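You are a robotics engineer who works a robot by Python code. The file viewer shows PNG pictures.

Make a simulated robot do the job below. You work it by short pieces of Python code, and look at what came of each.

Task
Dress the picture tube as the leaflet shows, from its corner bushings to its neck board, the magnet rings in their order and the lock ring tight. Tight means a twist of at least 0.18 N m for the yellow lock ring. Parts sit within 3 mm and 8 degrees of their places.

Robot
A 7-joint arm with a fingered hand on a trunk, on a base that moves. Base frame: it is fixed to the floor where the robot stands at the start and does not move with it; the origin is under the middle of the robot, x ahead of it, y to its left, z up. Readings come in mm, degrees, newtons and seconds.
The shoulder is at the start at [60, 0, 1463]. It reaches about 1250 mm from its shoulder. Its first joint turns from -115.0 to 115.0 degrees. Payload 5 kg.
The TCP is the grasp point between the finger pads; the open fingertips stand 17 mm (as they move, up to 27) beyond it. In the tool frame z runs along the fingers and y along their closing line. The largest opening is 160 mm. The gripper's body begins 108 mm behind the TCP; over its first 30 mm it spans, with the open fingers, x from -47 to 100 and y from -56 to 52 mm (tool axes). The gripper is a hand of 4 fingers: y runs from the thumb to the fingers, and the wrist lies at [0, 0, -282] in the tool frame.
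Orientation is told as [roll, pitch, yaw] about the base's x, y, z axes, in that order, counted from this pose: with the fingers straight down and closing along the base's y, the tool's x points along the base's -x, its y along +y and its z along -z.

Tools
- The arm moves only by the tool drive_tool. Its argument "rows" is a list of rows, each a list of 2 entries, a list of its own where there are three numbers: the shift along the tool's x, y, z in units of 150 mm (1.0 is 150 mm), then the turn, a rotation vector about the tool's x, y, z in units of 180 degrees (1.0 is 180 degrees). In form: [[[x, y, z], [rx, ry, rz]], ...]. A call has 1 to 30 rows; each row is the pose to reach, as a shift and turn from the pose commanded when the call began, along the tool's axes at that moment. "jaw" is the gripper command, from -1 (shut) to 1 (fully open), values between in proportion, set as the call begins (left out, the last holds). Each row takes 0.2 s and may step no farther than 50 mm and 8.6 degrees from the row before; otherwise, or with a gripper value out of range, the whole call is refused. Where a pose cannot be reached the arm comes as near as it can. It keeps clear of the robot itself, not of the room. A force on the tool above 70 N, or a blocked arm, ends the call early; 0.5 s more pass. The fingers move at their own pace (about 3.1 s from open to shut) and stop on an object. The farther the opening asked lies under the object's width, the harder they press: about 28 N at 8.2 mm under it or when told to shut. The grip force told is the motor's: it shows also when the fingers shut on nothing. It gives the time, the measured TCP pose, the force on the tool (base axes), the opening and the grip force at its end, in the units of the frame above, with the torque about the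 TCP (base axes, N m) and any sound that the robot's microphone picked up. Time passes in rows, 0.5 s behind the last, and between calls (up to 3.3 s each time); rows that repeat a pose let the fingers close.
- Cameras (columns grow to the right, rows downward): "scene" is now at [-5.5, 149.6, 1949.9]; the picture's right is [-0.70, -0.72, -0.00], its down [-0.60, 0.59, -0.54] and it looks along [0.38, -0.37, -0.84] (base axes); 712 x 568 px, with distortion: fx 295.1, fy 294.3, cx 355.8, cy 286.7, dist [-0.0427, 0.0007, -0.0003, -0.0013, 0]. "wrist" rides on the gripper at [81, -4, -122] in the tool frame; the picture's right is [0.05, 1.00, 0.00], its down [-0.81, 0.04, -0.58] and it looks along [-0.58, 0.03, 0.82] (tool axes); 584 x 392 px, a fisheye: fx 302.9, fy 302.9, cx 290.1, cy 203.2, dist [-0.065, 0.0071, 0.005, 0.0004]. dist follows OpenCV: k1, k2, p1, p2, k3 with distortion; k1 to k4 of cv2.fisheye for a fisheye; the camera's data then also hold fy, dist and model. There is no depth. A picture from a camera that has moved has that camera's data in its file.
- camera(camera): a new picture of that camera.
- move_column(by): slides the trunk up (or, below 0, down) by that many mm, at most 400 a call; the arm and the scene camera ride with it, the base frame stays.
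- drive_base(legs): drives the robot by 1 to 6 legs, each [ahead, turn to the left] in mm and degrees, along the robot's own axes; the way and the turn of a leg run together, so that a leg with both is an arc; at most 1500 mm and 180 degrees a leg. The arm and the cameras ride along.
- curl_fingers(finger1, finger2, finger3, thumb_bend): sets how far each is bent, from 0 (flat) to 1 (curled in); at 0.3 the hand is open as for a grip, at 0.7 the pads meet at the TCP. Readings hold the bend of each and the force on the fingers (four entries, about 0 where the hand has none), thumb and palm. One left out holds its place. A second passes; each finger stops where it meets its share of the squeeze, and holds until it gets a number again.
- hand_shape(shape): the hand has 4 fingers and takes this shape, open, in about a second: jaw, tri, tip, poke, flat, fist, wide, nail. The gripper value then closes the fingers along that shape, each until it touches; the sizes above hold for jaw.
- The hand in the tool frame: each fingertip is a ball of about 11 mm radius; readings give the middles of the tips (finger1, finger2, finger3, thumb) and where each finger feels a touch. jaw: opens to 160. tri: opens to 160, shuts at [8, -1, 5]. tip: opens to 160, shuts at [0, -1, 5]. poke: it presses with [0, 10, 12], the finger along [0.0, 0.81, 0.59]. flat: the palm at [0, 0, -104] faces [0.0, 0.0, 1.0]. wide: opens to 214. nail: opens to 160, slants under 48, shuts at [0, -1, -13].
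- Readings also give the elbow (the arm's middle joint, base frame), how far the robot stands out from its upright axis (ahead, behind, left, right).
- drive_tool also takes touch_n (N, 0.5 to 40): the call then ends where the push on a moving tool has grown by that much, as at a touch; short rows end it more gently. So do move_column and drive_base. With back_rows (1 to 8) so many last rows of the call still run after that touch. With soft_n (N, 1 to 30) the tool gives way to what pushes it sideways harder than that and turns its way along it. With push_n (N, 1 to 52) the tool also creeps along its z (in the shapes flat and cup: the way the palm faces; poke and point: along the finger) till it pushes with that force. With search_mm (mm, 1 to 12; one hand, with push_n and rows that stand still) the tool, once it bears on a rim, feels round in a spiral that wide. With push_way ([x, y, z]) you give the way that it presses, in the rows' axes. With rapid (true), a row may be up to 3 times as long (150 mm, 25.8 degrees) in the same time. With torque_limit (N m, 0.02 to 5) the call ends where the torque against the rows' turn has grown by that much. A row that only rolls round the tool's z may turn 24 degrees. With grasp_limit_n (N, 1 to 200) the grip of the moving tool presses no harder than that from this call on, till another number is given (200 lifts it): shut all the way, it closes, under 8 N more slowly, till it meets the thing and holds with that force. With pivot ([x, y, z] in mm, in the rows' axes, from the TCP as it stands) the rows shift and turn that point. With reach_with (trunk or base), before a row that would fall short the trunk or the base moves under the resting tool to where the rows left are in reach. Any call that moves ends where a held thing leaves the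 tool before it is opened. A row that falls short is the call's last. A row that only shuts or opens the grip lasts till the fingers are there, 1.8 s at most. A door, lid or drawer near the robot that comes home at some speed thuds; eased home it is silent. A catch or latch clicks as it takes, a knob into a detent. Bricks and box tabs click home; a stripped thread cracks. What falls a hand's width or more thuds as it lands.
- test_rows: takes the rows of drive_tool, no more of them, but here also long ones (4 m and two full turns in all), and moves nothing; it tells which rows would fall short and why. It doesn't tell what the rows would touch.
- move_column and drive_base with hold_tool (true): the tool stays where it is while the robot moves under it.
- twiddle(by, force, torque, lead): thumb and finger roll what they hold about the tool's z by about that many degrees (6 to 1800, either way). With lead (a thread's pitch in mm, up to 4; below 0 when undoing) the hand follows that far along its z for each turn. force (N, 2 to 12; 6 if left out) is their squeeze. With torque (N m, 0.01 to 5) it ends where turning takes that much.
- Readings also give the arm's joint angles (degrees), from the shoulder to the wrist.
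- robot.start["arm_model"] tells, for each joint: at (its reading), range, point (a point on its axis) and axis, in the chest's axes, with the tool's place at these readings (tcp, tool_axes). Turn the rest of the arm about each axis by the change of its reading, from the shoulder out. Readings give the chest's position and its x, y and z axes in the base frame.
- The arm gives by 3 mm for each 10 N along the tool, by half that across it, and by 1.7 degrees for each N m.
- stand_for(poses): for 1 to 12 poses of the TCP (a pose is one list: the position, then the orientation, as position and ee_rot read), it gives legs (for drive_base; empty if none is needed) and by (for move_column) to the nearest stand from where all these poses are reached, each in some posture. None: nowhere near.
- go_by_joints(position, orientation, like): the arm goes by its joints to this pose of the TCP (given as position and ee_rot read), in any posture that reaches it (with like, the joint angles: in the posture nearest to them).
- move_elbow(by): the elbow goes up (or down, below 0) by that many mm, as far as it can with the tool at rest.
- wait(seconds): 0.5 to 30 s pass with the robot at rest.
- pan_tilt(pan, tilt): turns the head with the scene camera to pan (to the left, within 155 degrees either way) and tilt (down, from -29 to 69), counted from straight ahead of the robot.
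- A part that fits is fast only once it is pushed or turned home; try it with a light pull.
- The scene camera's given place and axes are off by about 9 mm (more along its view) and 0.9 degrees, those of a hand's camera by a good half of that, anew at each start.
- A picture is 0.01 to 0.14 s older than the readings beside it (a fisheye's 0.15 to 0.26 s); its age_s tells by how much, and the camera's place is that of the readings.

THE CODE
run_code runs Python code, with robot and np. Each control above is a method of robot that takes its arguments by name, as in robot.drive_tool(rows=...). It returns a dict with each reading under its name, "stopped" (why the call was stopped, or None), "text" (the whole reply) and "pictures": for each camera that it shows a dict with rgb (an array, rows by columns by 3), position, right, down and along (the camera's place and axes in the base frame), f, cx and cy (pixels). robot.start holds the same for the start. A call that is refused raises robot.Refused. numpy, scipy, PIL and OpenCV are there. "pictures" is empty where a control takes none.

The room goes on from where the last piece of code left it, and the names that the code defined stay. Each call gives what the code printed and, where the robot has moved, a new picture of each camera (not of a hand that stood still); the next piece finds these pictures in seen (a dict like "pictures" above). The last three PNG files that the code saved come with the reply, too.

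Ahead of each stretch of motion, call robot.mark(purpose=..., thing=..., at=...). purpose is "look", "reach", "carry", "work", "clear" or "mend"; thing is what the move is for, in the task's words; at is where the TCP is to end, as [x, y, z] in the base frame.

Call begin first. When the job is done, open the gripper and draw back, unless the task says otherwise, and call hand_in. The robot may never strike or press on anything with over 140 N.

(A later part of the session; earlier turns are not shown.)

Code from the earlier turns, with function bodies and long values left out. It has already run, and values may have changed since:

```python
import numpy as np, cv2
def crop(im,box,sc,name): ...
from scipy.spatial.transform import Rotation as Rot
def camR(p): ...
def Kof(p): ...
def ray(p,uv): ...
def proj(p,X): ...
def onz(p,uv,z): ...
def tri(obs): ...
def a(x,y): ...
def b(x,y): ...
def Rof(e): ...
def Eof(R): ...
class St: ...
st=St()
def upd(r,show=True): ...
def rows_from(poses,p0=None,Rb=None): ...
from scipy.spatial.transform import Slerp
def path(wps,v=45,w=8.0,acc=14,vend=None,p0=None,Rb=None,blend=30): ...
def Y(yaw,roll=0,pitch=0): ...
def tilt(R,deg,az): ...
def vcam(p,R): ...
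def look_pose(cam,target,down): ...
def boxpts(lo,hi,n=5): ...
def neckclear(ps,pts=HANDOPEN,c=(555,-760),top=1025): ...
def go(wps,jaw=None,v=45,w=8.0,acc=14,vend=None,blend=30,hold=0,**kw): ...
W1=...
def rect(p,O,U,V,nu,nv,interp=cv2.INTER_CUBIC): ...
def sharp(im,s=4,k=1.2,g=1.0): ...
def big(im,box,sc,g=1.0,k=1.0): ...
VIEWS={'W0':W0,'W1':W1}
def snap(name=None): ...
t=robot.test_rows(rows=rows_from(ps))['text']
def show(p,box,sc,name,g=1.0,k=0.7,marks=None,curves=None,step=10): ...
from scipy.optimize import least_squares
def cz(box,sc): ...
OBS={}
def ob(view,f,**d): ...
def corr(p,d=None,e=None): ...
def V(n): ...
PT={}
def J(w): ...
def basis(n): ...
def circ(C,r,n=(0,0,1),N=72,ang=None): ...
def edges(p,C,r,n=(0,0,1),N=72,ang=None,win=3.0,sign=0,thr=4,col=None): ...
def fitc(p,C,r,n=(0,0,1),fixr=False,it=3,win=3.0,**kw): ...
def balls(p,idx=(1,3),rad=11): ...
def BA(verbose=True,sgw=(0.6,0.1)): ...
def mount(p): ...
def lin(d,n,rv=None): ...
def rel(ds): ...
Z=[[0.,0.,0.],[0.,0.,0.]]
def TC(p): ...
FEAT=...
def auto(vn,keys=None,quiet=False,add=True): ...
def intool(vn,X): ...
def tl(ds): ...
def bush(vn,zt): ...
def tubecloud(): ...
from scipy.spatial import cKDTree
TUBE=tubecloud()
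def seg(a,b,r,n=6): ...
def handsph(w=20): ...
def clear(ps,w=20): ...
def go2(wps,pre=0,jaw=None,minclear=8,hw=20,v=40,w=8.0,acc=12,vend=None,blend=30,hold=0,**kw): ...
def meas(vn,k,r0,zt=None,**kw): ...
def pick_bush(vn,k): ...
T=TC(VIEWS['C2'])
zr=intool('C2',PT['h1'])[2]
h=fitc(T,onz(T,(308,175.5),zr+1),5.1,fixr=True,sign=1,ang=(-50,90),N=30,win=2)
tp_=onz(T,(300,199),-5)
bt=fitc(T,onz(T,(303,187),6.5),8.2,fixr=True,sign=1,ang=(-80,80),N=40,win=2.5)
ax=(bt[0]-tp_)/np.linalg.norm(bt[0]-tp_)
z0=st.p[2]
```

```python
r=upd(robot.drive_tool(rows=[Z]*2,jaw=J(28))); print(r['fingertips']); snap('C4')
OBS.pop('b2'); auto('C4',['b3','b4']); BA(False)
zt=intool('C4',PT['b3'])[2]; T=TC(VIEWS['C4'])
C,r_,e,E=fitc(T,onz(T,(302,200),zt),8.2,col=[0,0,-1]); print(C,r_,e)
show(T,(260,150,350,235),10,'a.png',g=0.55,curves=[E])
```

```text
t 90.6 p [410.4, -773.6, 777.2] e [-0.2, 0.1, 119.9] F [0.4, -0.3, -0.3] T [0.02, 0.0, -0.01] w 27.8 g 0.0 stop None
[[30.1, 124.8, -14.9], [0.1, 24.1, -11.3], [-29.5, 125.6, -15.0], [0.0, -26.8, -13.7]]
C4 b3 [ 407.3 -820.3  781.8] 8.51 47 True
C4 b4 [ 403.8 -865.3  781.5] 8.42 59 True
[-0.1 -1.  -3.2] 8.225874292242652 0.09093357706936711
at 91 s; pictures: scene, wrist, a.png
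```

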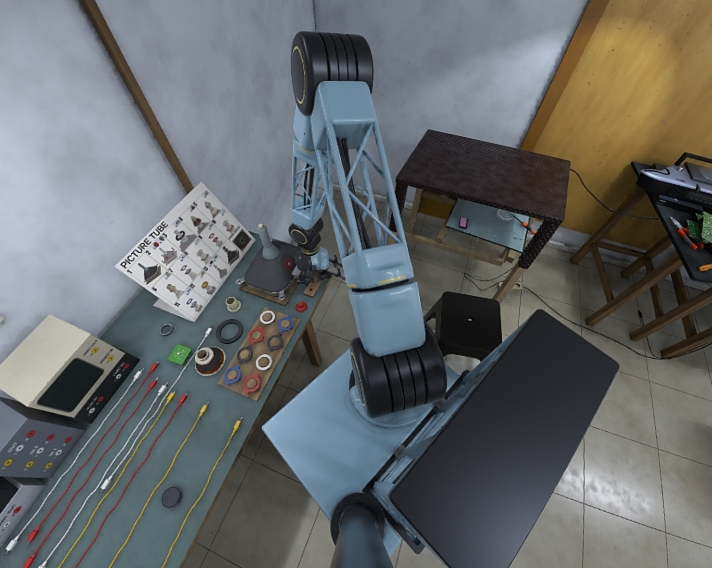

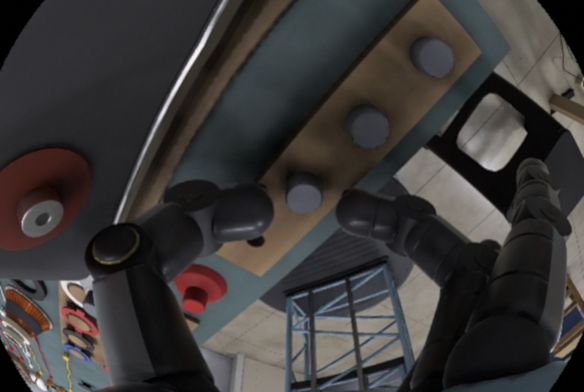

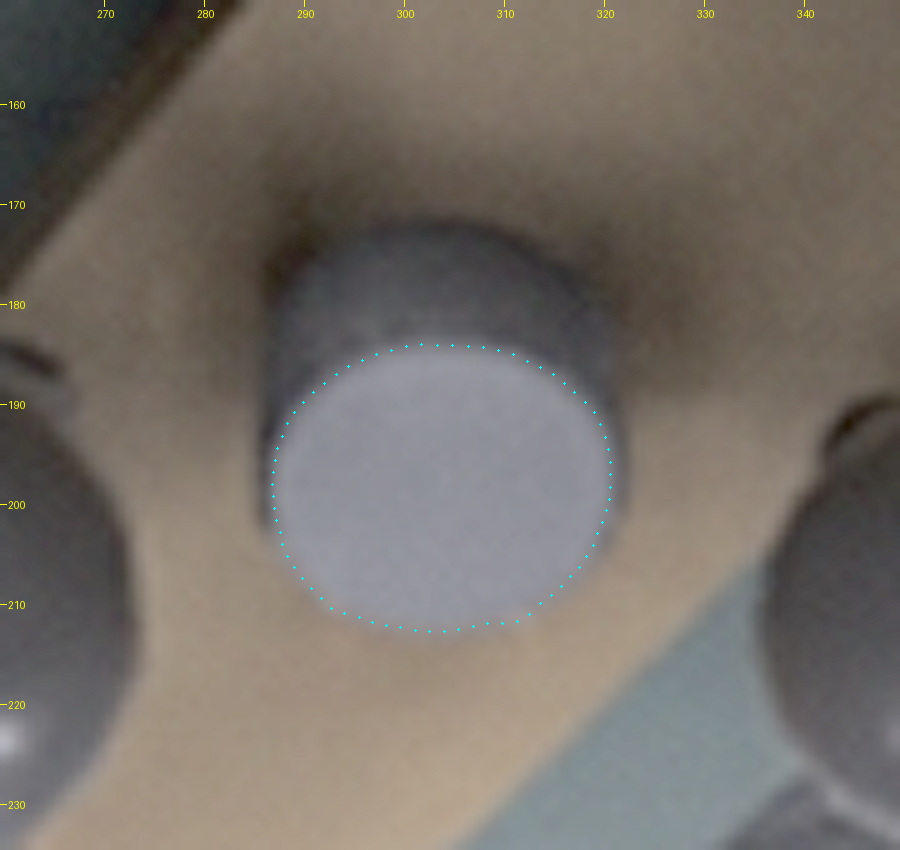

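```python
r=upd(robot.drive_tool(rows=tl([[0.2,0,z] for z in (3,5,6.5,7.5,8.5,9.5)]),touch_n=2))
r=upd(robot.drive_tool(rows=tl([[0,0,-0.5]]*8),jaw=-1,grasp_limit_n=8)); print(r['fingertips'],r['finger forces'],r.get('touch'))
snap('C5'); show(TC(VIEWS['C5']),(260,150,350,235),10,'a.png',g=0.55)
```

```text
t 92.1 p [411.0, -773.9, 770.3] e [-0.2, 0.1, 119.9] F [-0.1, -0.5, 0.8] T [0.01, 0.0, 0.0] w 28.0 g 0.0 stop stopped in row 5: the force on the tool changed by as much as was asked; the commanded pose now lies on the row's line, as far along as the tool got
t 94.4 p [410.3, -772.7, 771.4] e [-0.2, 0.1, 119.9] F [0.2, 0.0, 1.3] T [0.01, 0.01, 0.01] w 13.3 g 4.2 stop None
[[29.7, 105.3, -0.5], [-0.8, 15.5, -12.3], [-29.8, 105.7, -1.8], [0.4, -21.1, -14.0]] [0.0, 3.6, 0.0, 0.0, 3.3, 0.0] [None, [1.4, 6.9, -12.8], None, [0.9, -10.3, -11.1]]
at 94 s; pictures: scene, wrist, a.png
```

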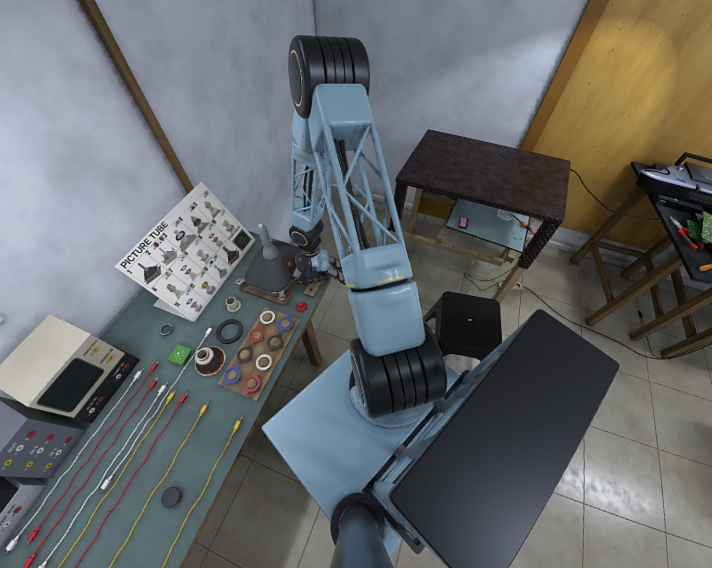

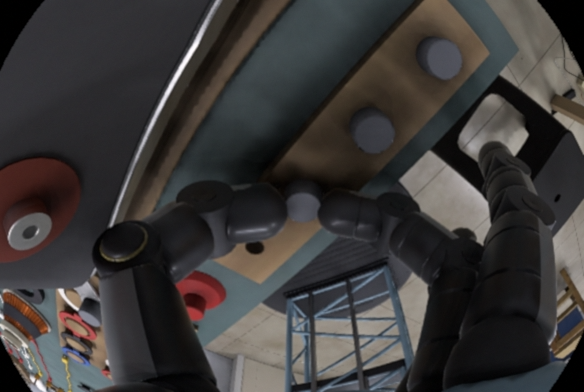

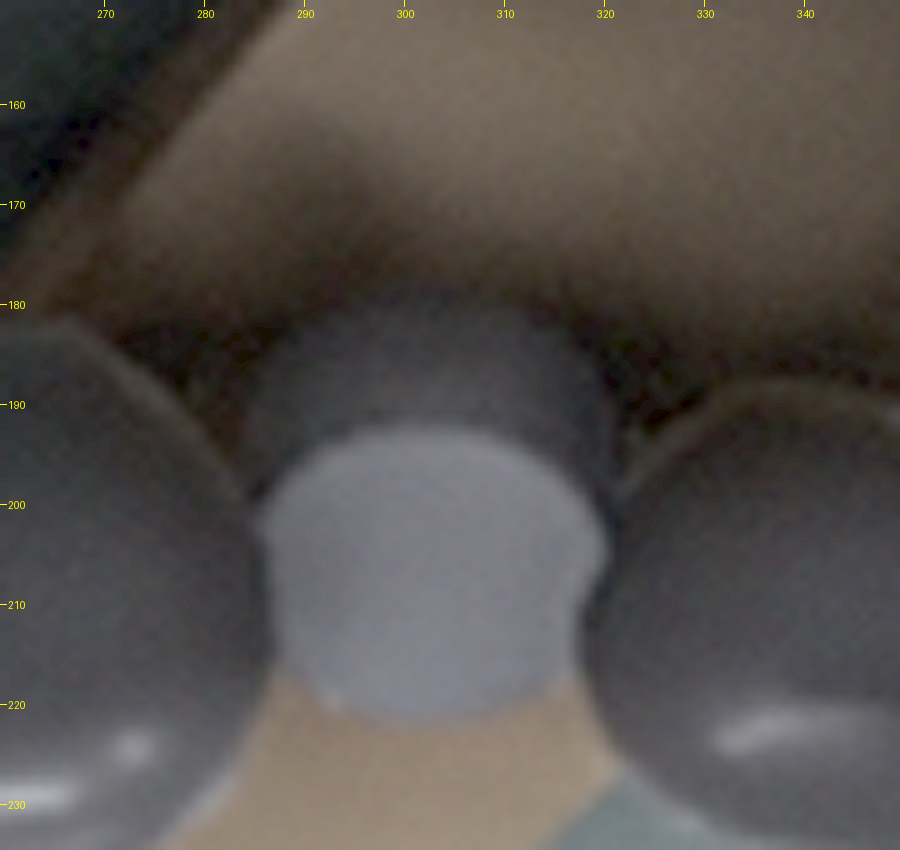

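```python
robot.mark(purpose='carry',thing='corner bushing',at=[671,-668,813])
r=upd(robot.drive_tool(rows=rel([[0,0,z] for z in (2,5,9,15)]))); print(r['fingertips'],r['finger forces'],r.get('touch'))
snap('C6'); show(TC(VIEWS['C6']),(260,150,350,235),10,'a.png',g=0.55)
```

```text
t 95.5 p [412.1, -772.7, 785.9] e [-0.2, 0.1, 119.9] F [0.5, 0.1, -0.5] T [-0.03, 0.02, 0.0] w 13.2 g 3.3 stop None
[[30.1, 105.8, -1.1], [-0.8, 15.5, -12.3], [-29.0, 105.7, -0.8], [0.4, -21.1, -14.0]] [0.1, 2.7, 0.0, 0.2, 2.3, 0.1] [None, [0.8, 6.7, -10.6], None, [1.9, -10.8, -10.4]]
at 96 s; pictures: scene, wrist, a.png
```

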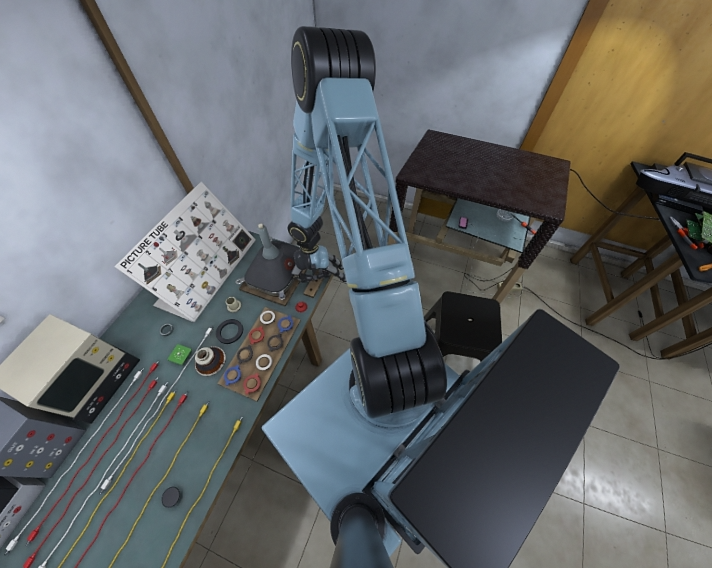

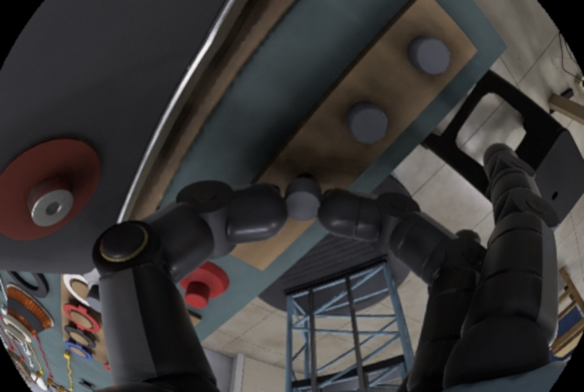

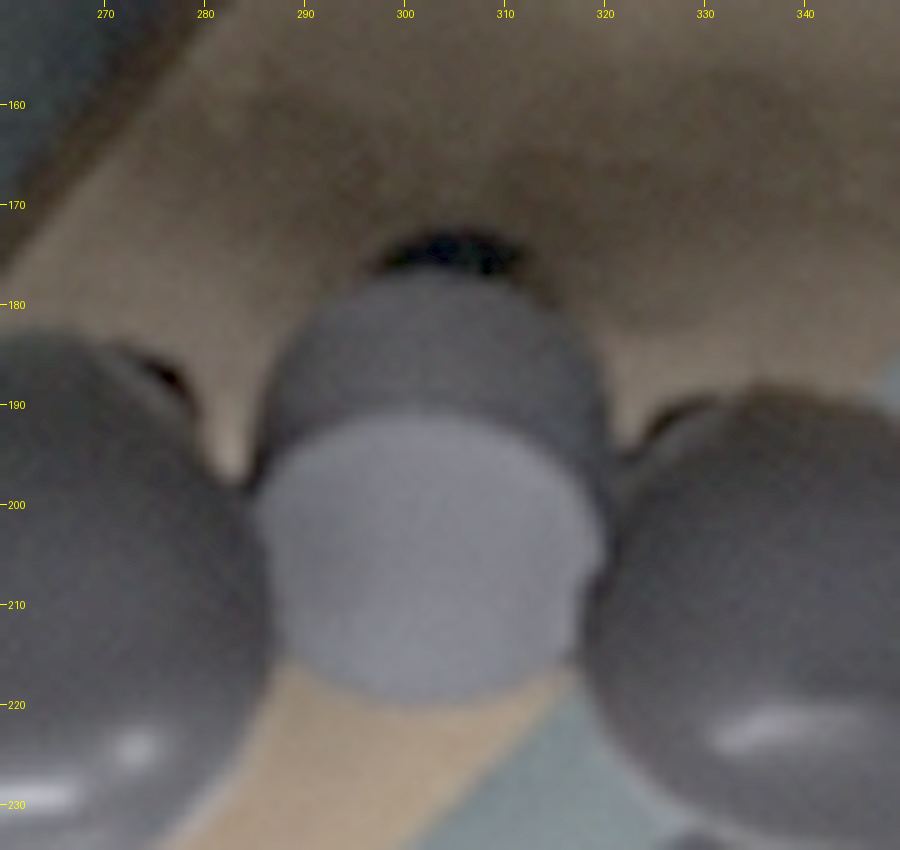

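```python
r=upd(robot.wait(seconds=1.0)); print(r['fingertips'],r['finger forces'],r.get('touch'))
snap('C7')
def held_bush(vn,zt=-10.3,u0=None):
    T=TC(VIEWS[vn]); tips=VIEWS[vn]['tips']; y0=(tips[1][1]-10.5+tips[3][1]+13)/2
    t=fitc(T,[0.3,y0,zt],8.2,fixr=True,col=[-1,-1,-1],ang=(-50,50),N=30,win=3.5,thr=3)
    b=fitc(T,t[0]+[0,0,11],8.7,fixr=True,ang=(-65,65),N=30,win=3,thr=3)
    print(vn,'top',t[0],round(t[2],2),'bottom',b[0],round(b[2],2)); return t,b
for vn in('B2','B4','B5','C5','C6','C7'): held_bush(vn)
```

```text
t 96.5 p [410.7, -773.6, 785.5] e [-0.2, 0.1, 119.9] F [0.0, 0.4, -0.4] T [0.03, 0.0, 0.03] w 13.2 g 3.3 stop None
[[30.1, 105.8, -1.1], [-0.8, 15.5, -12.3], [-29.0, 105.7, -0.8], [0.4, -21.1, -14.0]] [0.0, 2.6, 0.0, 0.0, 2.4, 0.1] [None, [1.2, 6.8, -11.4], None, [2.5, -11.2, -10.8]]
B2 top [ -1.9   0.2 -10.3] 0.05 bottom [-1.6  0.3  0.7] 0.04
B4 top [ -0.5   5.7 -10.3] 0.34 bottom [-1.6  2.1  0.7] 0.07
B5 top [ -0.6   5.7 -10.3] 0.34 bottom [-1.6  1.9  0.7] 0.1
C5 top [ -0.1  -2.  -10.3] 0.04 bottom [-0.9 -0.6  0.7] 0.09
C6 top [  0.6  -2.4 -10.3] 0.03 bottom [ 0.9 -1.3  0.7] 0.09
C7 top [  0.5  -2.4 -10.3] 0.04 bottom [ 0.9 -1.4  0.7] 0.06
at 97 s; pictures: scene, wrist
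```

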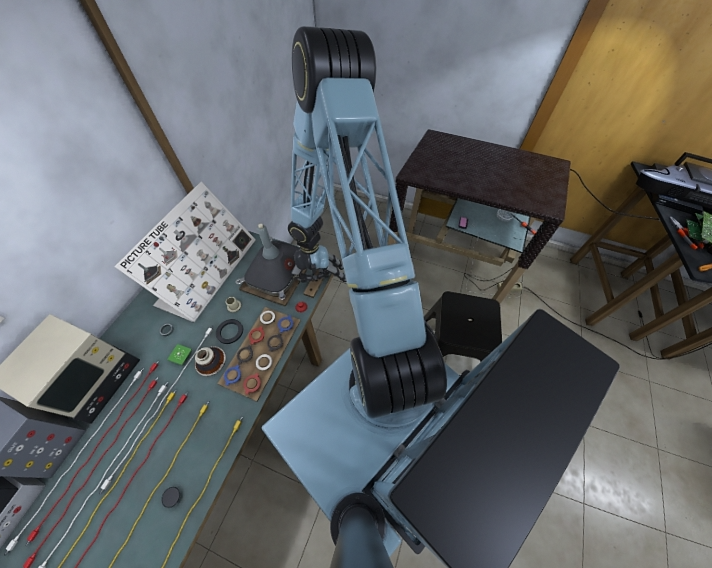

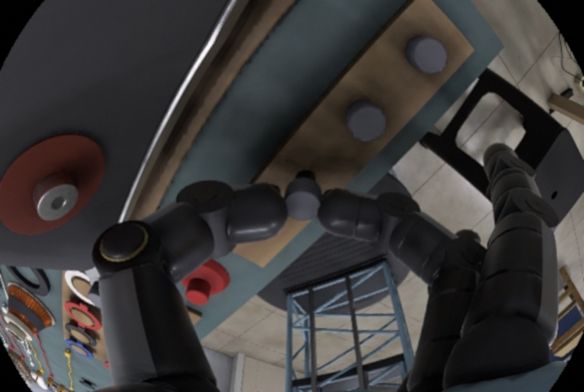

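```python
wp=[(st.p+[0,15,75],Y(122)),([455,-645,885],Y(142)),([580,-600,890],Y(175)),([668,-655,875],Y(198)),([671,-668,842],Y(200))]
r=go2(wp,blend=40,v=35,minclear=12); print(r.get('touch')); snap('C8')
t,b_=held_bush('C8'); C,E=meas('C8','lugFL',11.7,sign=-1); auto('C8',['lugFL','w1','bl1','r1','holder','bl2','r2'])
show(TC(VIEWS['C8']),(250,125,360,235),8,'a.png',g=0.7,curves=[t[3],b_[3],E])
```

```text
rows 17 clear (np.float64(-7.1), 12, [-30.0, 95.0, 5.0, 12.0])
Traceback (most recent call last):
  File "code42", line 3, in <module>
    r=go2(wp,blend=40,v=35,minclear=12); print(r.get('touch')); snap('C8')
  File "code32", line 27, in go2
    assert c[0]>=minclear
           ^^^^^^^^^^^^^^
AssertionError
at 97 s; pictures: none, as the robot has not moved
```

```python
LB=tri([(V('S0'),a(308,603)),(V('S2'),cz((150,215),6)(266,643)),(V('W0'),cz((150,222),6)(903,592))]);print(LB)
LR=tri([(V('S0'),a(653,385)),(V('S2'),cz((150,215),6)(635,148)),(corr(W1),(388.5,33))]);print(LR)
LT=tri([(V('S0'),a(570,80)),(V('S2'),(202.5,182)),(corr(W1),(159,16))]);print(LT)
uu,vv=np.meshgrid(np.linspace(0,1,50),np.linspace(0,1,40))
LEAF=LR[0]+uu.reshape(-1,1)*(LB[0]-LR[0])+vv.reshape(-1,1)*(LT[0]-LR[0])
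KD=cKDTree(np.vstack([TUBE,LEAF]))
wp=[(st.p+[0,15,85],Y(122)),([455,-640,900],Y(145)),([590,-595,910],Y(182)),([672,-650,890],Y(205)),([671,-668,842],Y(205))]
print(clear(path(wp,blend=40,v=35)),clear([(np.array([671,-668,812.]),Y(205))]))
```

```text
(array([ 768.1, -487.3,  765.9]), [array([ 0., -0.]), array([0. , 0.2]), array([-0.1,  0.1])])
(array([ 737.7, -906.6,  767.4]), [array([-0. ,  0.4]), array([-0.3, -0.5]), array([ 0.1, -0.3])])
(array([ 878.1, -910.1, 1026.8]), [array([0. , 0.3]), array([-1.1, -0.1]), array([ 1.1, -2.3])])
(np.float64(13.2), 10, [30.0, 123.0, -13.0, 12.0]) (np.float64(12.3), 0, [-30.0, 85.0, -18.0, 12.0])
at 97 s; pictures: none, as the robot has not moved
```

```python
wp=[(st.p+[0,15,85],Y(122)),([455,-635,905],Y(145)),([590,-590,920],Y(182)),([672,-650,895],Y(205)),([671,-668,842],Y(205))]
r=go2(wp,blend=40,v=35,minclear=12); print(r.get('touch')); snap('C8')
t,b_=held_bush('C8'); C,E=meas('C8','lugFL',11.7,sign=-1); auto('C8',['lugFL','w1','bl1','r1','holder','bl2','r2'])
show(TC(VIEWS['C8']),(250,125,360,235),8,'a.png',g=0.7,curves=[t[3],b_[3],E])
```

```text
rows 18 clear (np.float64(19.8), 17, [-30.0, 95.0, 5.0, 12.0])
t 100.6 p [670.2, -669.3, 841.6] e [-0.2, 0.0, -154.8] F [-0.8, 0.2, -0.4] T [0.0, -0.01, 0.01] w 11.1 g 3.7 stop None
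   j [24.8, 58.1, 39.8, 101.0, -54.0, 42.3, 79.4] ff [0.0, 3.2, 0.0, 0.0, 2.8, 0.0] []
[None, [1.5, 6.8, -7.8], None, [1.2, -11.2, -7.8]]
C8 top [  2.   -3.2 -10.3] 0.09 bottom [ 1.5 -1.6  0.7] 0.08
lugFL tool [ 0.6  1.  31.2] r 11.9 res 0.16 53
C8 lugFL [ 671.3 -668.6  811.9] 11.9 38 False
C8 w1 [ 518.9 -578.1  779.1] 27.52 13 False
C8 r1 [ 524.  -502.8  777.8] 26.59 47 True
C8 holder [ 663.6 -589.7  803.1] 14.64 72 True
at 101 s; pictures: scene, wrist, a.png
```

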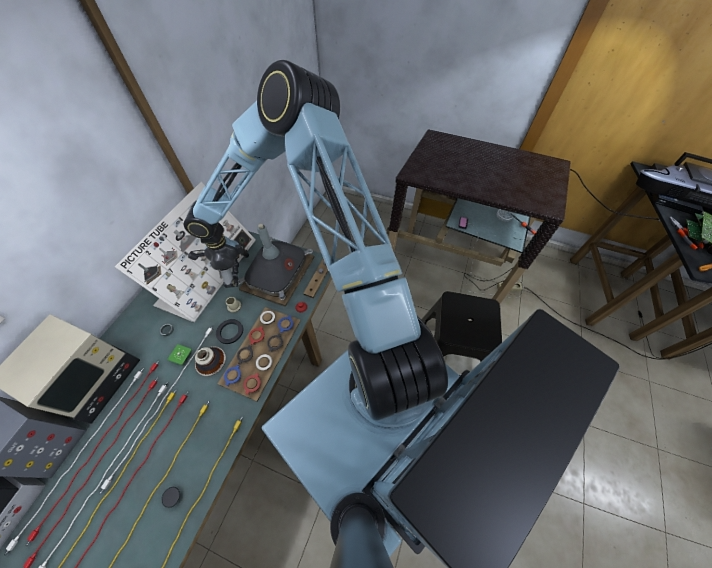

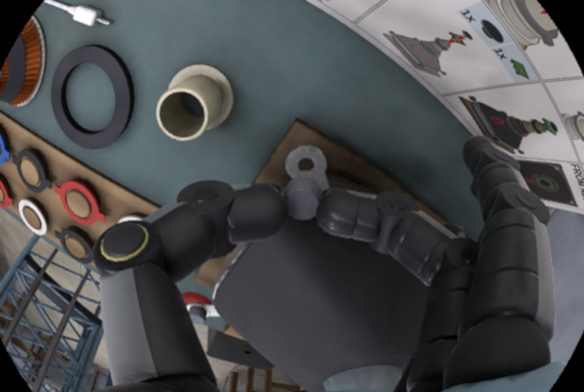

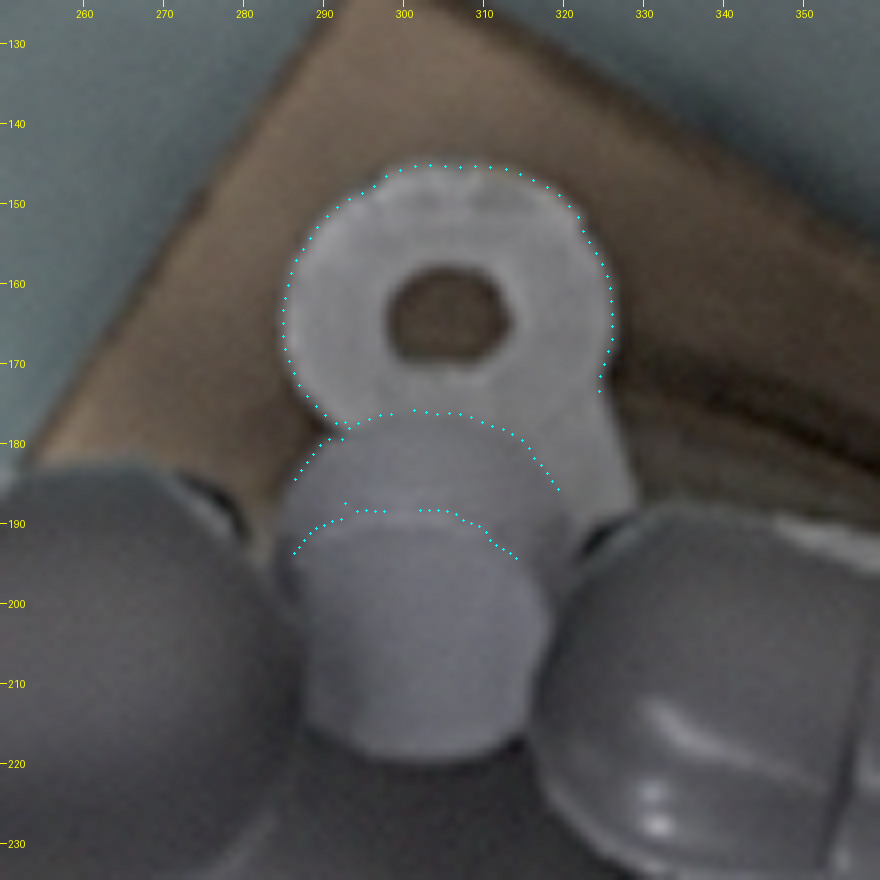

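```python
BA(False); T=TC(VIEWS['C8']); zl=intool('C8',PT['lugFL'])[2]; H=onz(T,(305.7,164.4),zl); print(H)
def press_bush(d,zl,f=10):
    zs=[zl-24,zl-18,zl-13,zl-10]+list(np.arange(zl-8,zl+5,1.5)); z0=st.p[2]
    r=upd(robot.drive_tool(rows=tl([[d[0],d[1],z] for z in zs if z>2]),touch_n=f)); print('down',z0-st.p[2],'lug at',zl-(z0-st.p[2]),r['fingertips'][1::2],r['finger forces'],r.get('touch'),[l for l in r['text'].split('\n') if 'sound' in l])
robot.mark(purpose='work',thing='corner bushing',at=[671,-668,813])
press_bush((H[0]-0.5,H[1]+1.1),zl); snap('C9')
FEAT.pop('lugFL'); auto('C9',['r1','holder','bl2','r2','rubber'],quiet=True); BA(False)
X=intool('C9',PT['lugFL']); print(X); T=TC(VIEWS['C9'])
show(T,(260,155,345,235),10,'a.png',g=0.6,curves=[proj(T,circ(X,11.7,N=40)),proj(T,circ(X-[0,0,11],8.2,N=24))])
```

```text
[ 1.2  1.1 30.5]
t 103.5 p [672.1, -669.8, 816.3] e [-0.1, 0.0, -154.9] F [-0.3, 0.1, 3.1] T [0.0, -0.03, 0.02] w 12.0 g 8.3 stop stopped in row 12: the force on the tool changed by as much as was asked; the commanded pose now lies on the row's line, as far along as the tool got
down 25.300000000000068 lug at 5.150086189054022 [[0.6, 13.9, -12.2], [1.0, -19.9, -14.6]] [0.0, 8.7, 0.0, 0.0, 6.8, 0.0] [None, [2.1, 6.7, -10.7], None, [1.6, -10.9, -9.8]] []
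[ 0.  -0.6  5.4]
at 104 s; pictures: scene, wrist, a.png
```

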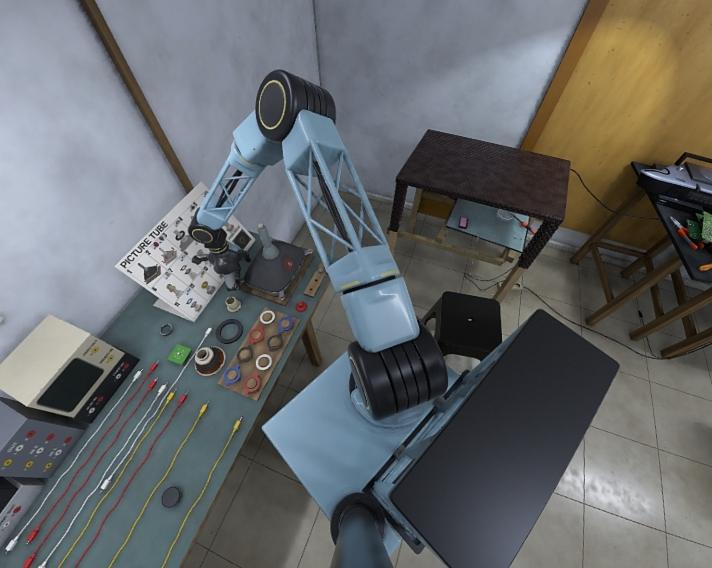

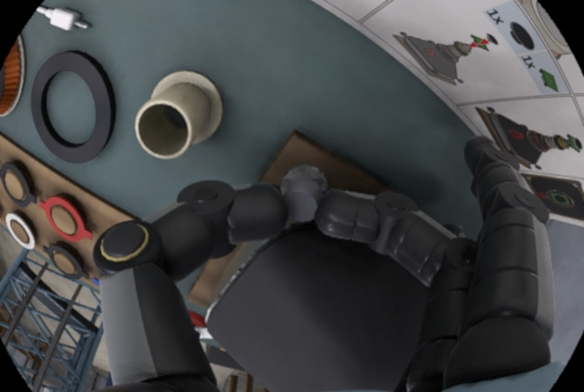

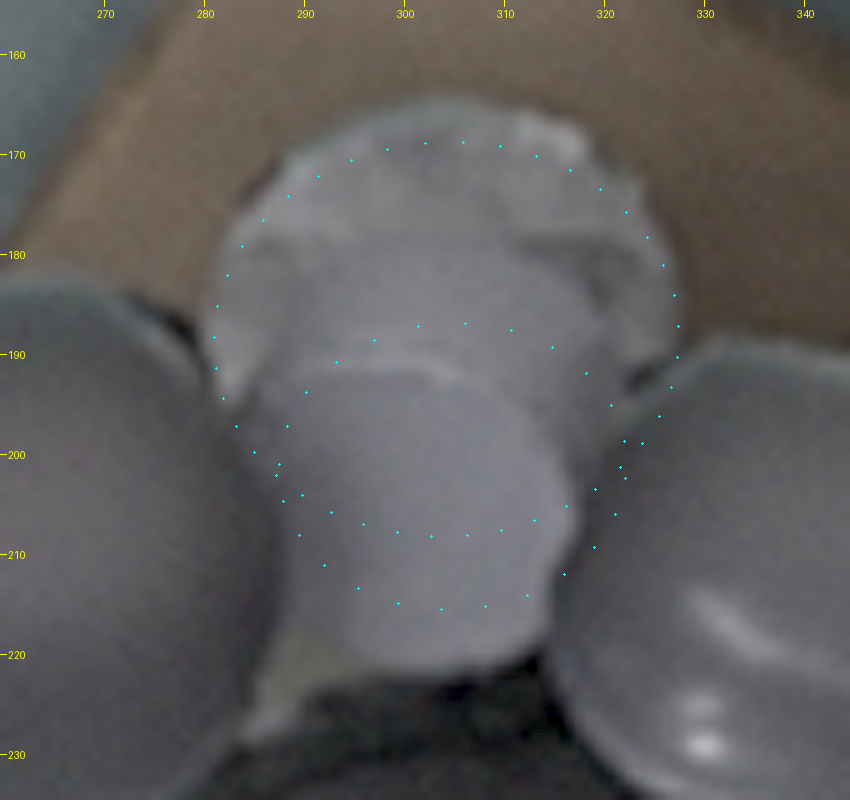

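```python
z0=st.p[2]
r=upd(robot.drive_tool(rows=tl([[0.2,y,z] for y,z in ((1,0),(2,0.5),(2,1.5),(2,2.5),(2,3.5),(2,4.5),(2,5.5),(2,6),(2,6))]),touch_n=14)); print(z0-st.p[2],r['fingertips'][1::2],r['finger forces'],r.get('touch'))
snap('C10'); auto('C10',['r1','holder','bl2','r2','rubber'],quiet=True); BA(False)
X=intool('C10',PT['lugFL']); print(X); T=TC(VIEWS['C10'])
show(T,(260,155,345,235),10,'a.png',g=0.6,curves=[proj(T,circ(X,11.7,N=40)),proj(T,circ(X-[0,0,11],8.2,N=24))])
```

```text
t 105.5 p [674.0, -670.4, 815.3] e [-0.1, 0.1, -154.9] F [-3.5, 0.9, 12.4] T [0.04, -0.06, 0.01] w 13.3 g 8.4 stop None
1.0 [[0.6, 13.9, -12.2], [-0.1, -20.2, -14.3]] [0.1, 10.1, 0.0, 0.0, 12.8, 0.1] [None, [0.9, 7.3, -12.2], None, [2.5, -11.4, -10.7]]
[-0.7 -1.8  3.7]
at 106 s; pictures: scene, wrist, a.png
```

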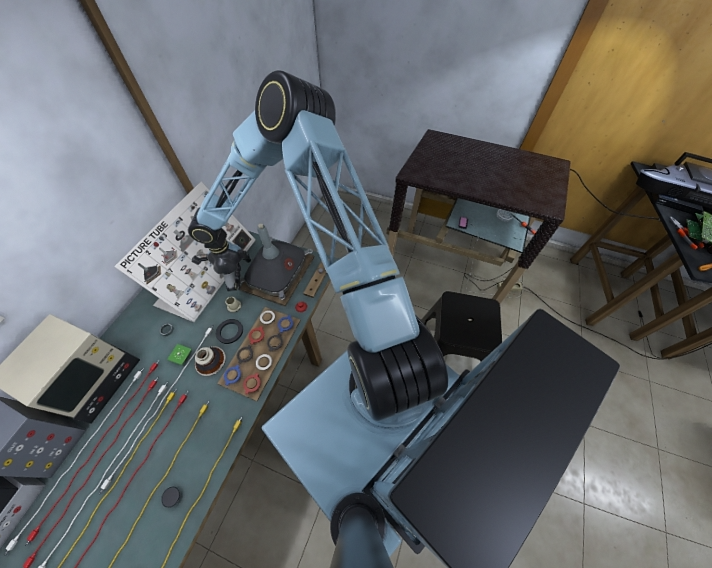

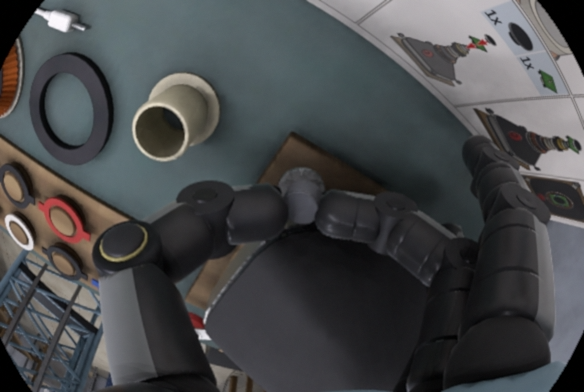

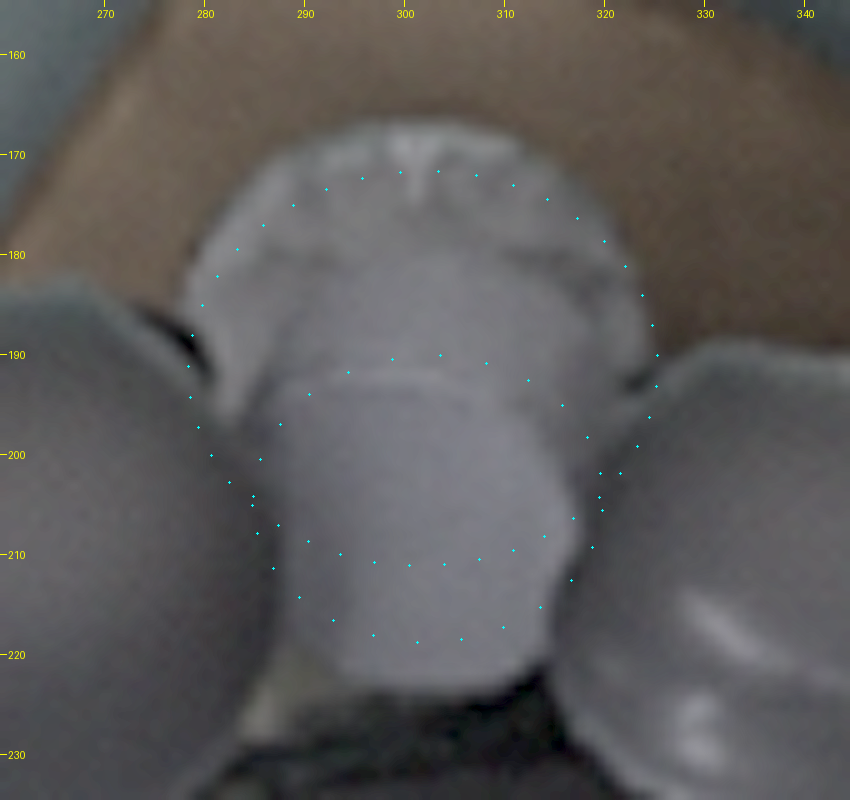

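```python
robot.mark(purpose='mend',thing='corner bushing',at=[671,-668,813])
Rn=st.R@Rot.from_rotvec(np.radians([8,-1,0])).as_matrix(); tip=np.array([1.2,0,6.])
pn=st.p+st.R@(tip+[-1.5,-1.5,0])+[0,0,18]-Rn@tip
print(clear([(pn-[0,0,23],Rn)]))
rows=rows_from([(st.p+[0,0,6],st.R),(0.5*(st.p+pn)+[0,0,5],Slerp([0,1],Rot.from_matrix([st.R,Rn]))(.5).as_matrix()),(pn,Rn)])
r=upd(robot.drive_tool(rows=rows)); print(r['fingertips'][1::2],r['finger forces'],r.get('touch'))
snap('C11'); auto('C11',['r1','holder','bl2','r2','rubber']); BA(False)
X=intool('C11',PT['lugFL']); print(X); T=TC(VIEWS['C11']); nz=st.R.T@[0,0,-1.]
im=dict(T); g=T['rgb'].astype(float); im['rgb']=np.clip((g-50)*2.6,0,255).astype(np.uint8)
show(im,(260,140,345,235),11,'a.png',g=1,curves=[proj(T,circ(X,11.7,nz,N=40)),proj(T,circ(X,4.6,nz,N=20))])
```

```text
(np.float64(2.5), 0, [30.0, 123.0, -13.0, 12.0])
t 106.6 p [671.7, -670.7, 828.3] e [-8.0, -1.2, -154.8] F [-0.6, 0.1, 0.1] T [-0.02, 0.0, 0.0] w 9.8 g 7.6 stop None
[[0.1, 13.8, -11.7], [0.0, -18.9, -13.4]] [0.0, 6.6, 0.0, 0.0, 5.7, 0.0] [None, [2.2, 7.4, -5.7], None, [2.1, -11.1, -5.0]]
C11 r1 [ 522.  -499.6  778.5] 27.28 42 True
C11 holder [ 663.5 -587.5  802.9] 14.86 72 True
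C11 bl2 [ 533.7 -351.7  779. ] 26.86 30 False
C11 r2 [ 457.9 -343.7  777.8] 28.78 27 False
C11 rubber [ 625.5 -487.8  762.8] 30.51 28 False
[ 0.3 -0.1 16.3]
at 107 s; pictures: scene, wrist, a.png
```

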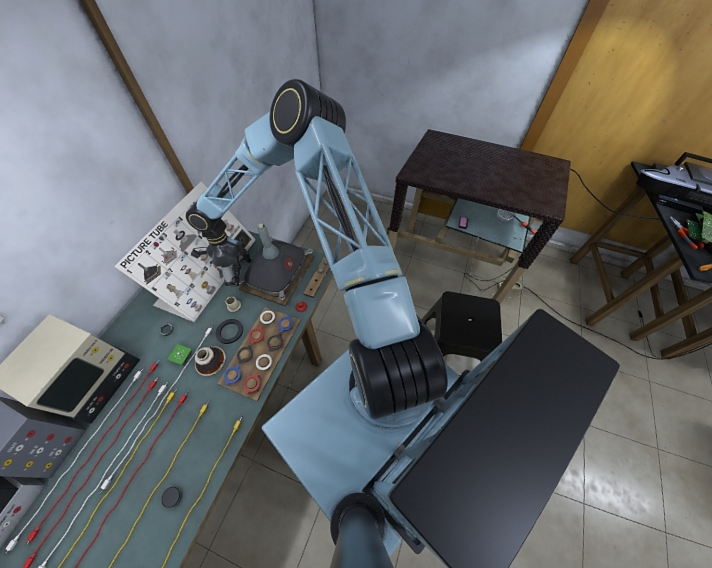

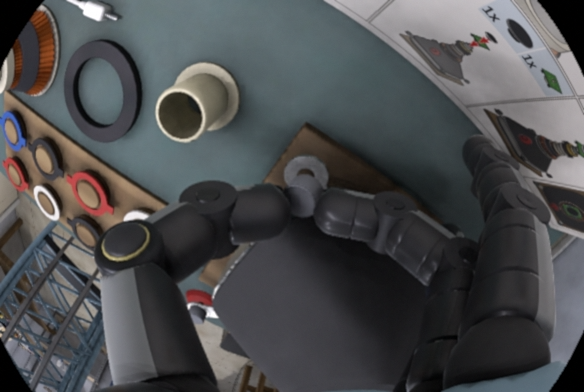

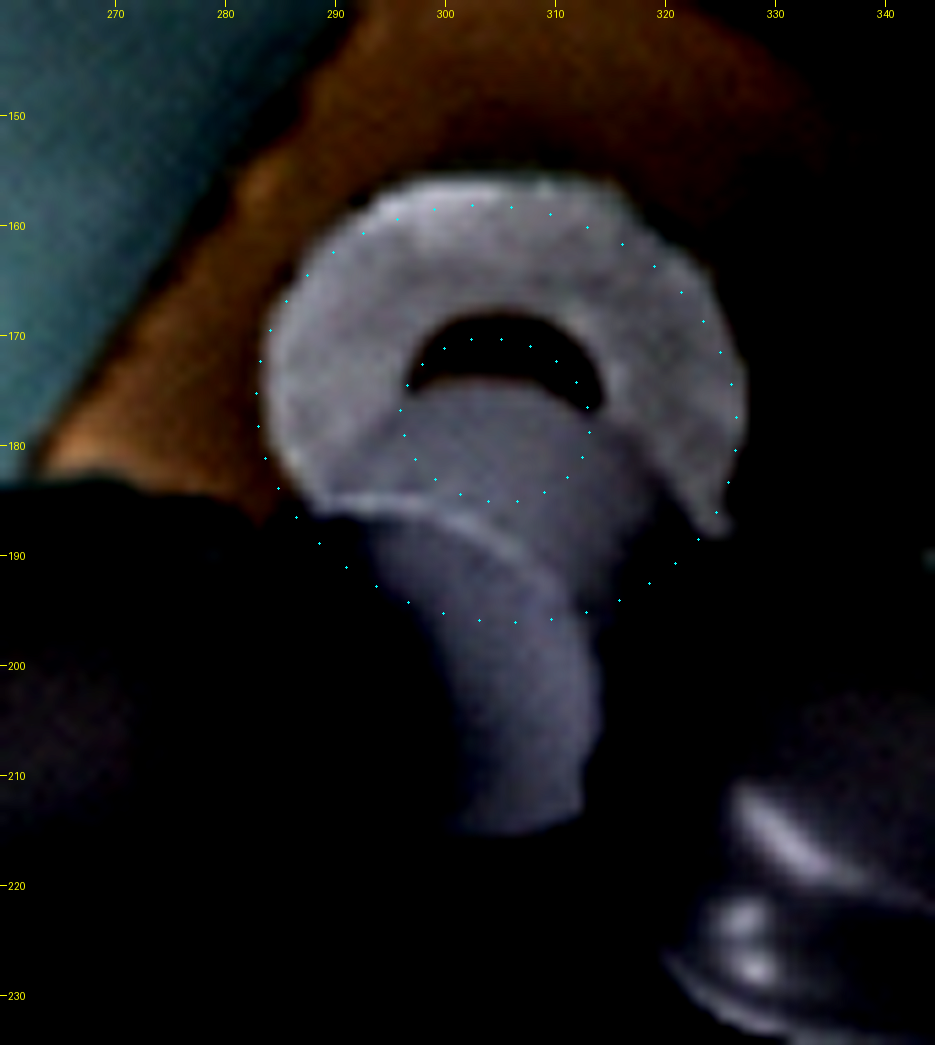

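```python
def enh(p,lo,hi,g=1):
    q=dict(p); q['rgb']=(255*np.clip((p['rgb'].astype(float)-lo)/(hi-lo),0,1)**g).astype(np.uint8); return q
ims=[robot.camera(camera='wrist')['pictures']['wrist']['rgb'].astype(float) for _ in range(4)]
T=TC(VIEWS['C11']); T['rgb']=np.mean(ims,0).round().astype(np.uint8)
show(enh(T,15,130,0.8),(270,160,335,225),16,'a.png',g=1,k=0.5,step=5)
```

```text
at 107 s; pictures: a.png
```

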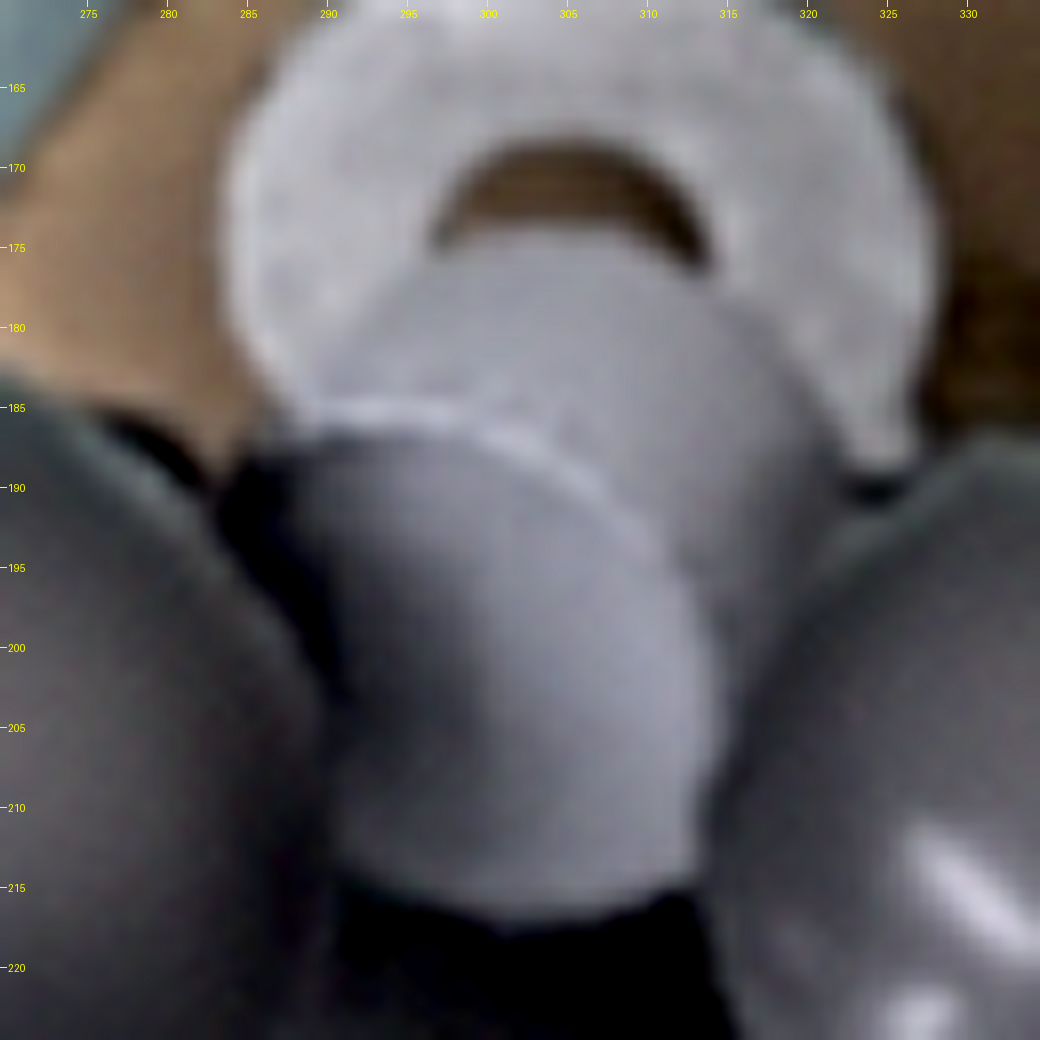

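```python
def cdist(T,C,r,n,pts):
    q=proj(T,circ(C,r,n,240)); o=[]
    for p in np.array(pts,float):
        i=np.argmin(np.linalg.norm(q-p,axis=1)); t=q[(i+1)%240]-q[i-1]; t/=np.linalg.norm(t); o.append((p-q[i])@[t[1],-t[0]])
    return np.array(o)
def fit_bush(T,top,bot,z0,rt=8.5,rb=8.8,H=11):
    def f(x):
        n=np.array([x[3],x[4],1]);n/=np.linalg.norm(n)
        return np.r_[cdist(T,x[:3],rt,n,top),cdist(T,x[:3]+H*n,rb,n,bot),(x[2]-z0)/1.0*0.5]
    so=least_squares(f,[0,-2,z0,0,.1],diff_step=None); x=so.x; n=np.array([x[3],x[4],1]);n/=np.linalg.norm(n)
    print('top',x[:3],'axis',n.round(2).tolist(),'rms',so.fun.std().round(2)); return x[:3],n
topP=[(289,185.2),(294,184.8),(300,186.2),(305,188.8),(310,193.5),(313,199),(314.5,205),(309,216.5),(303,217.5),(297,216.3),(292,214.3)]
botP=[(291,179.7),(295,176.2),(300,173.8),(304,173.4),(309,174.3),(313,176.5),(317,179.5),(320,183.5),(322.3,188)]
c,n=fit_bush(T,topP,botP,-7); print('tip',c+17*n,'vertical',nz.round(2).tolist())
h=fitc(T,X+[1.2,0.4,0],4.7,nz,fixr=True,sign=1,ang=(-70,70),N=30); print('hole',h[:3])
show(enh(T,15,130,0.8),(270,160,335,225),12,'a.png',g=1,k=0.5,step=5,curves=[proj(T,circ(c,8.5,n,40)),proj(T,circ(c+11*n,8.8,n,40)),proj(T,circ(c+17*n,4.3,n,20))])
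```

```text
top [ 2.1 -4.3 -8.9] axis [0.01, 0.41, 0.91] rms 0.38
tip [2.2 2.6 6.7] vertical [0.02, 0.14, 0.99]
hole (array([ 1.5,  0.2, 16.3]), 4.7, np.float64(0.020348372706401108))
at 107 s; pictures: a.png
```

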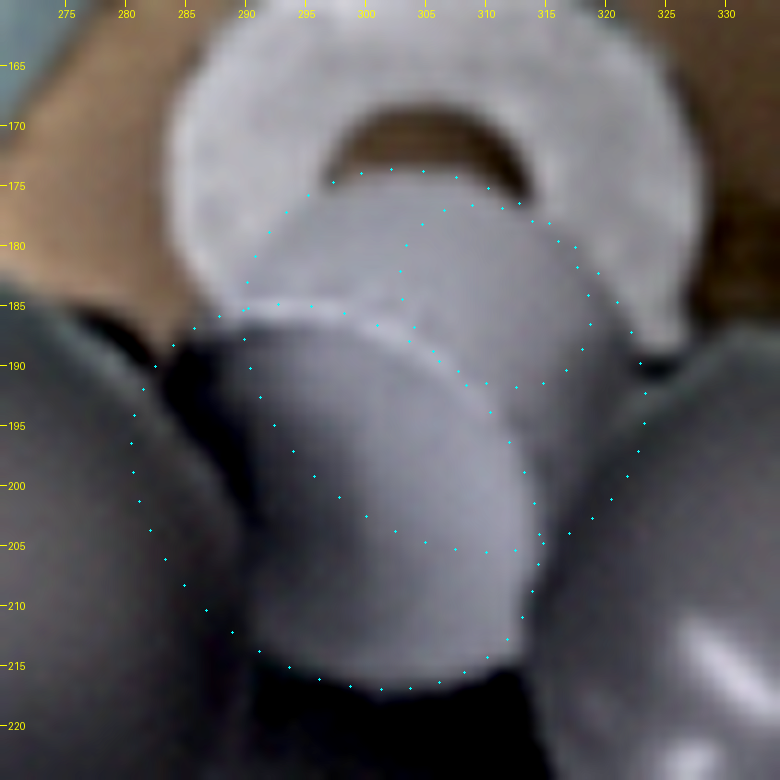

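```python
print('cradle corner',tri([(V('C8'),(297.5,118)),(V('C10'),(292,131)),(V('S2'),cz((150,215),6)(535,440))]))
print([onz(V('A1'),uv,772) for uv in [(330,13),(390,20)]], 'tube far edge',[onz(V('A1'),uv,815) for uv in [(330,16),(300,15)]])
print(st.r['fingertips'])
hole_b=st.p+st.R@h[0]; tipT=c+17*n; print(hole_b)
for add in (8,12,16):
    Rn=st.R@Rot.from_rotvec(np.radians([add,0,0])).as_matrix(); pn=hole_b-Rn@tipT-[0,0,6]
    print(add,pn,'bushing axis',(Rn@n).round(2).tolist(),[ (pn+Rn@np.array(q)).round().tolist() for q in ([30,96,4],[-30,96,4],[30,124,-14],[-30,124,-14])],clear([(pn,Rn)]))
```

```text
cradle corner (array([ 682.3, -658.2,  769.8]), [array([1.1, 0.7]), array([1.9, 2.7]), array([-0.5,  0.6])])
[array([ 668.4, -789.4,  772. ]), array([ 662.5, -881.8,  772. ])] tube far edge [array([ 662.4, -784.1,  815. ]), array([ 664.4, -744.3,  815. ])]
[[30.4, 93.9, 5.2], [0.1, 13.8, -11.7], [-30.1, 95.2, 5.3], [0.0, -18.9, -13.4]]
[ 671.9 -668.3  812.1]
8 [ 669.7 -668.6  813.3] bushing axis [0.05, -0.13, -0.99] [[735.0, -739.0, 782.0], [681.0, -764.0, 784.0], [749.0, -767.0, 792.0], [695.0, -793.0, 793.0]] (np.float64(-0.4), 0, [30.0, 123.0, -13.0, 12.0])
12 [ 669.9 -669.   813.3] bushing axis [0.02, -0.07, -1.0] [[734.0, -737.0, 776.0], [680.0, -763.0, 777.0], [748.0, -766.0, 783.0], [694.0, -792.0, 785.0]] (np.float64(-3.0), 0, [30.0, 123.0, -13.0, 12.0])
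16 [ 670.2 -669.5  813.3] bushing axis [-0.01, -0.01, -1.0] [[733.0, -735.0, 770.0], [679.0, -761.0, 771.0], [747.0, -765.0, 775.0], [693.0, -790.0, 776.0]] (np.float64(-6.3), 0, [30.0, 123.0, -13.0, 12.0])
at 107 s; pictures: none, as the robot has not moved
```

```python
def snapn(name,n=4):
    p=snap(name); p['rgb']=np.mean([p['rgb'].astype(float)]+[robot.camera(camera='wrist')['pictures']['wrist']['rgb'].astype(float) for _ in range(n-1)],0).round().astype(np.uint8); return p
Rn=st.R@Rot.from_rotvec(np.radians([8,0,0])).as_matrix(); pn=hole_b-Rn@tipT+[0,0,8]
r=upd(robot.drive_tool(rows=rows_from([(0.5*(st.p+pn),Slerp([0,1],Rot.from_matrix([st.R,Rn]))(.5).as_matrix()),(pn,Rn),(pn,Rn)]))); print(r['fingertips'][1::2],r['finger forces'],r.get('touch'))
snapn('C12'); T=TC(VIEWS['C12']); nz=st.R.T@[0,0,-1.]; auto('C12',['r1','holder'],quiet=True); BA(False)
X=intool('C12',PT['lugFL']); h=fitc(T,X+[1.2,0.4,0],4.7,nz,fixr=True,sign=1,ang=(-60,60),N=30); print(X,'hole',h[:3])
show(enh(T,15,130,0.8),(270,160,335,225),14,'a.png',g=1,k=0.5,step=5,curves=[proj(T,circ(c,8.5,n,40)),proj(T,circ(c+11*n,8.8,n,40)),h[3]])
```

```text
t 107.5 p [670.3, -670.5, 827.6] e [-16.2, -1.0, -154.9] F [-1.0, 0.4, -0.1] T [-0.04, 0.01, -0.01] w 9.8 g 8.0 stop None
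[[0.1, 13.8, -11.7], [0.0, -18.9, -13.4]] [0.1, 6.4, 0.0, 0.1, 5.9, 0.0] [None, [2.5, 6.9, -5.6], None, [1.9, -11.3, -5.2]]
[ 1.   4.5 15.3] hole (array([ 2.2,  4.9, 15.3]), 4.7, np.float64(0.026320226407231306))
at 107 s; pictures: scene, wrist, a.png
```

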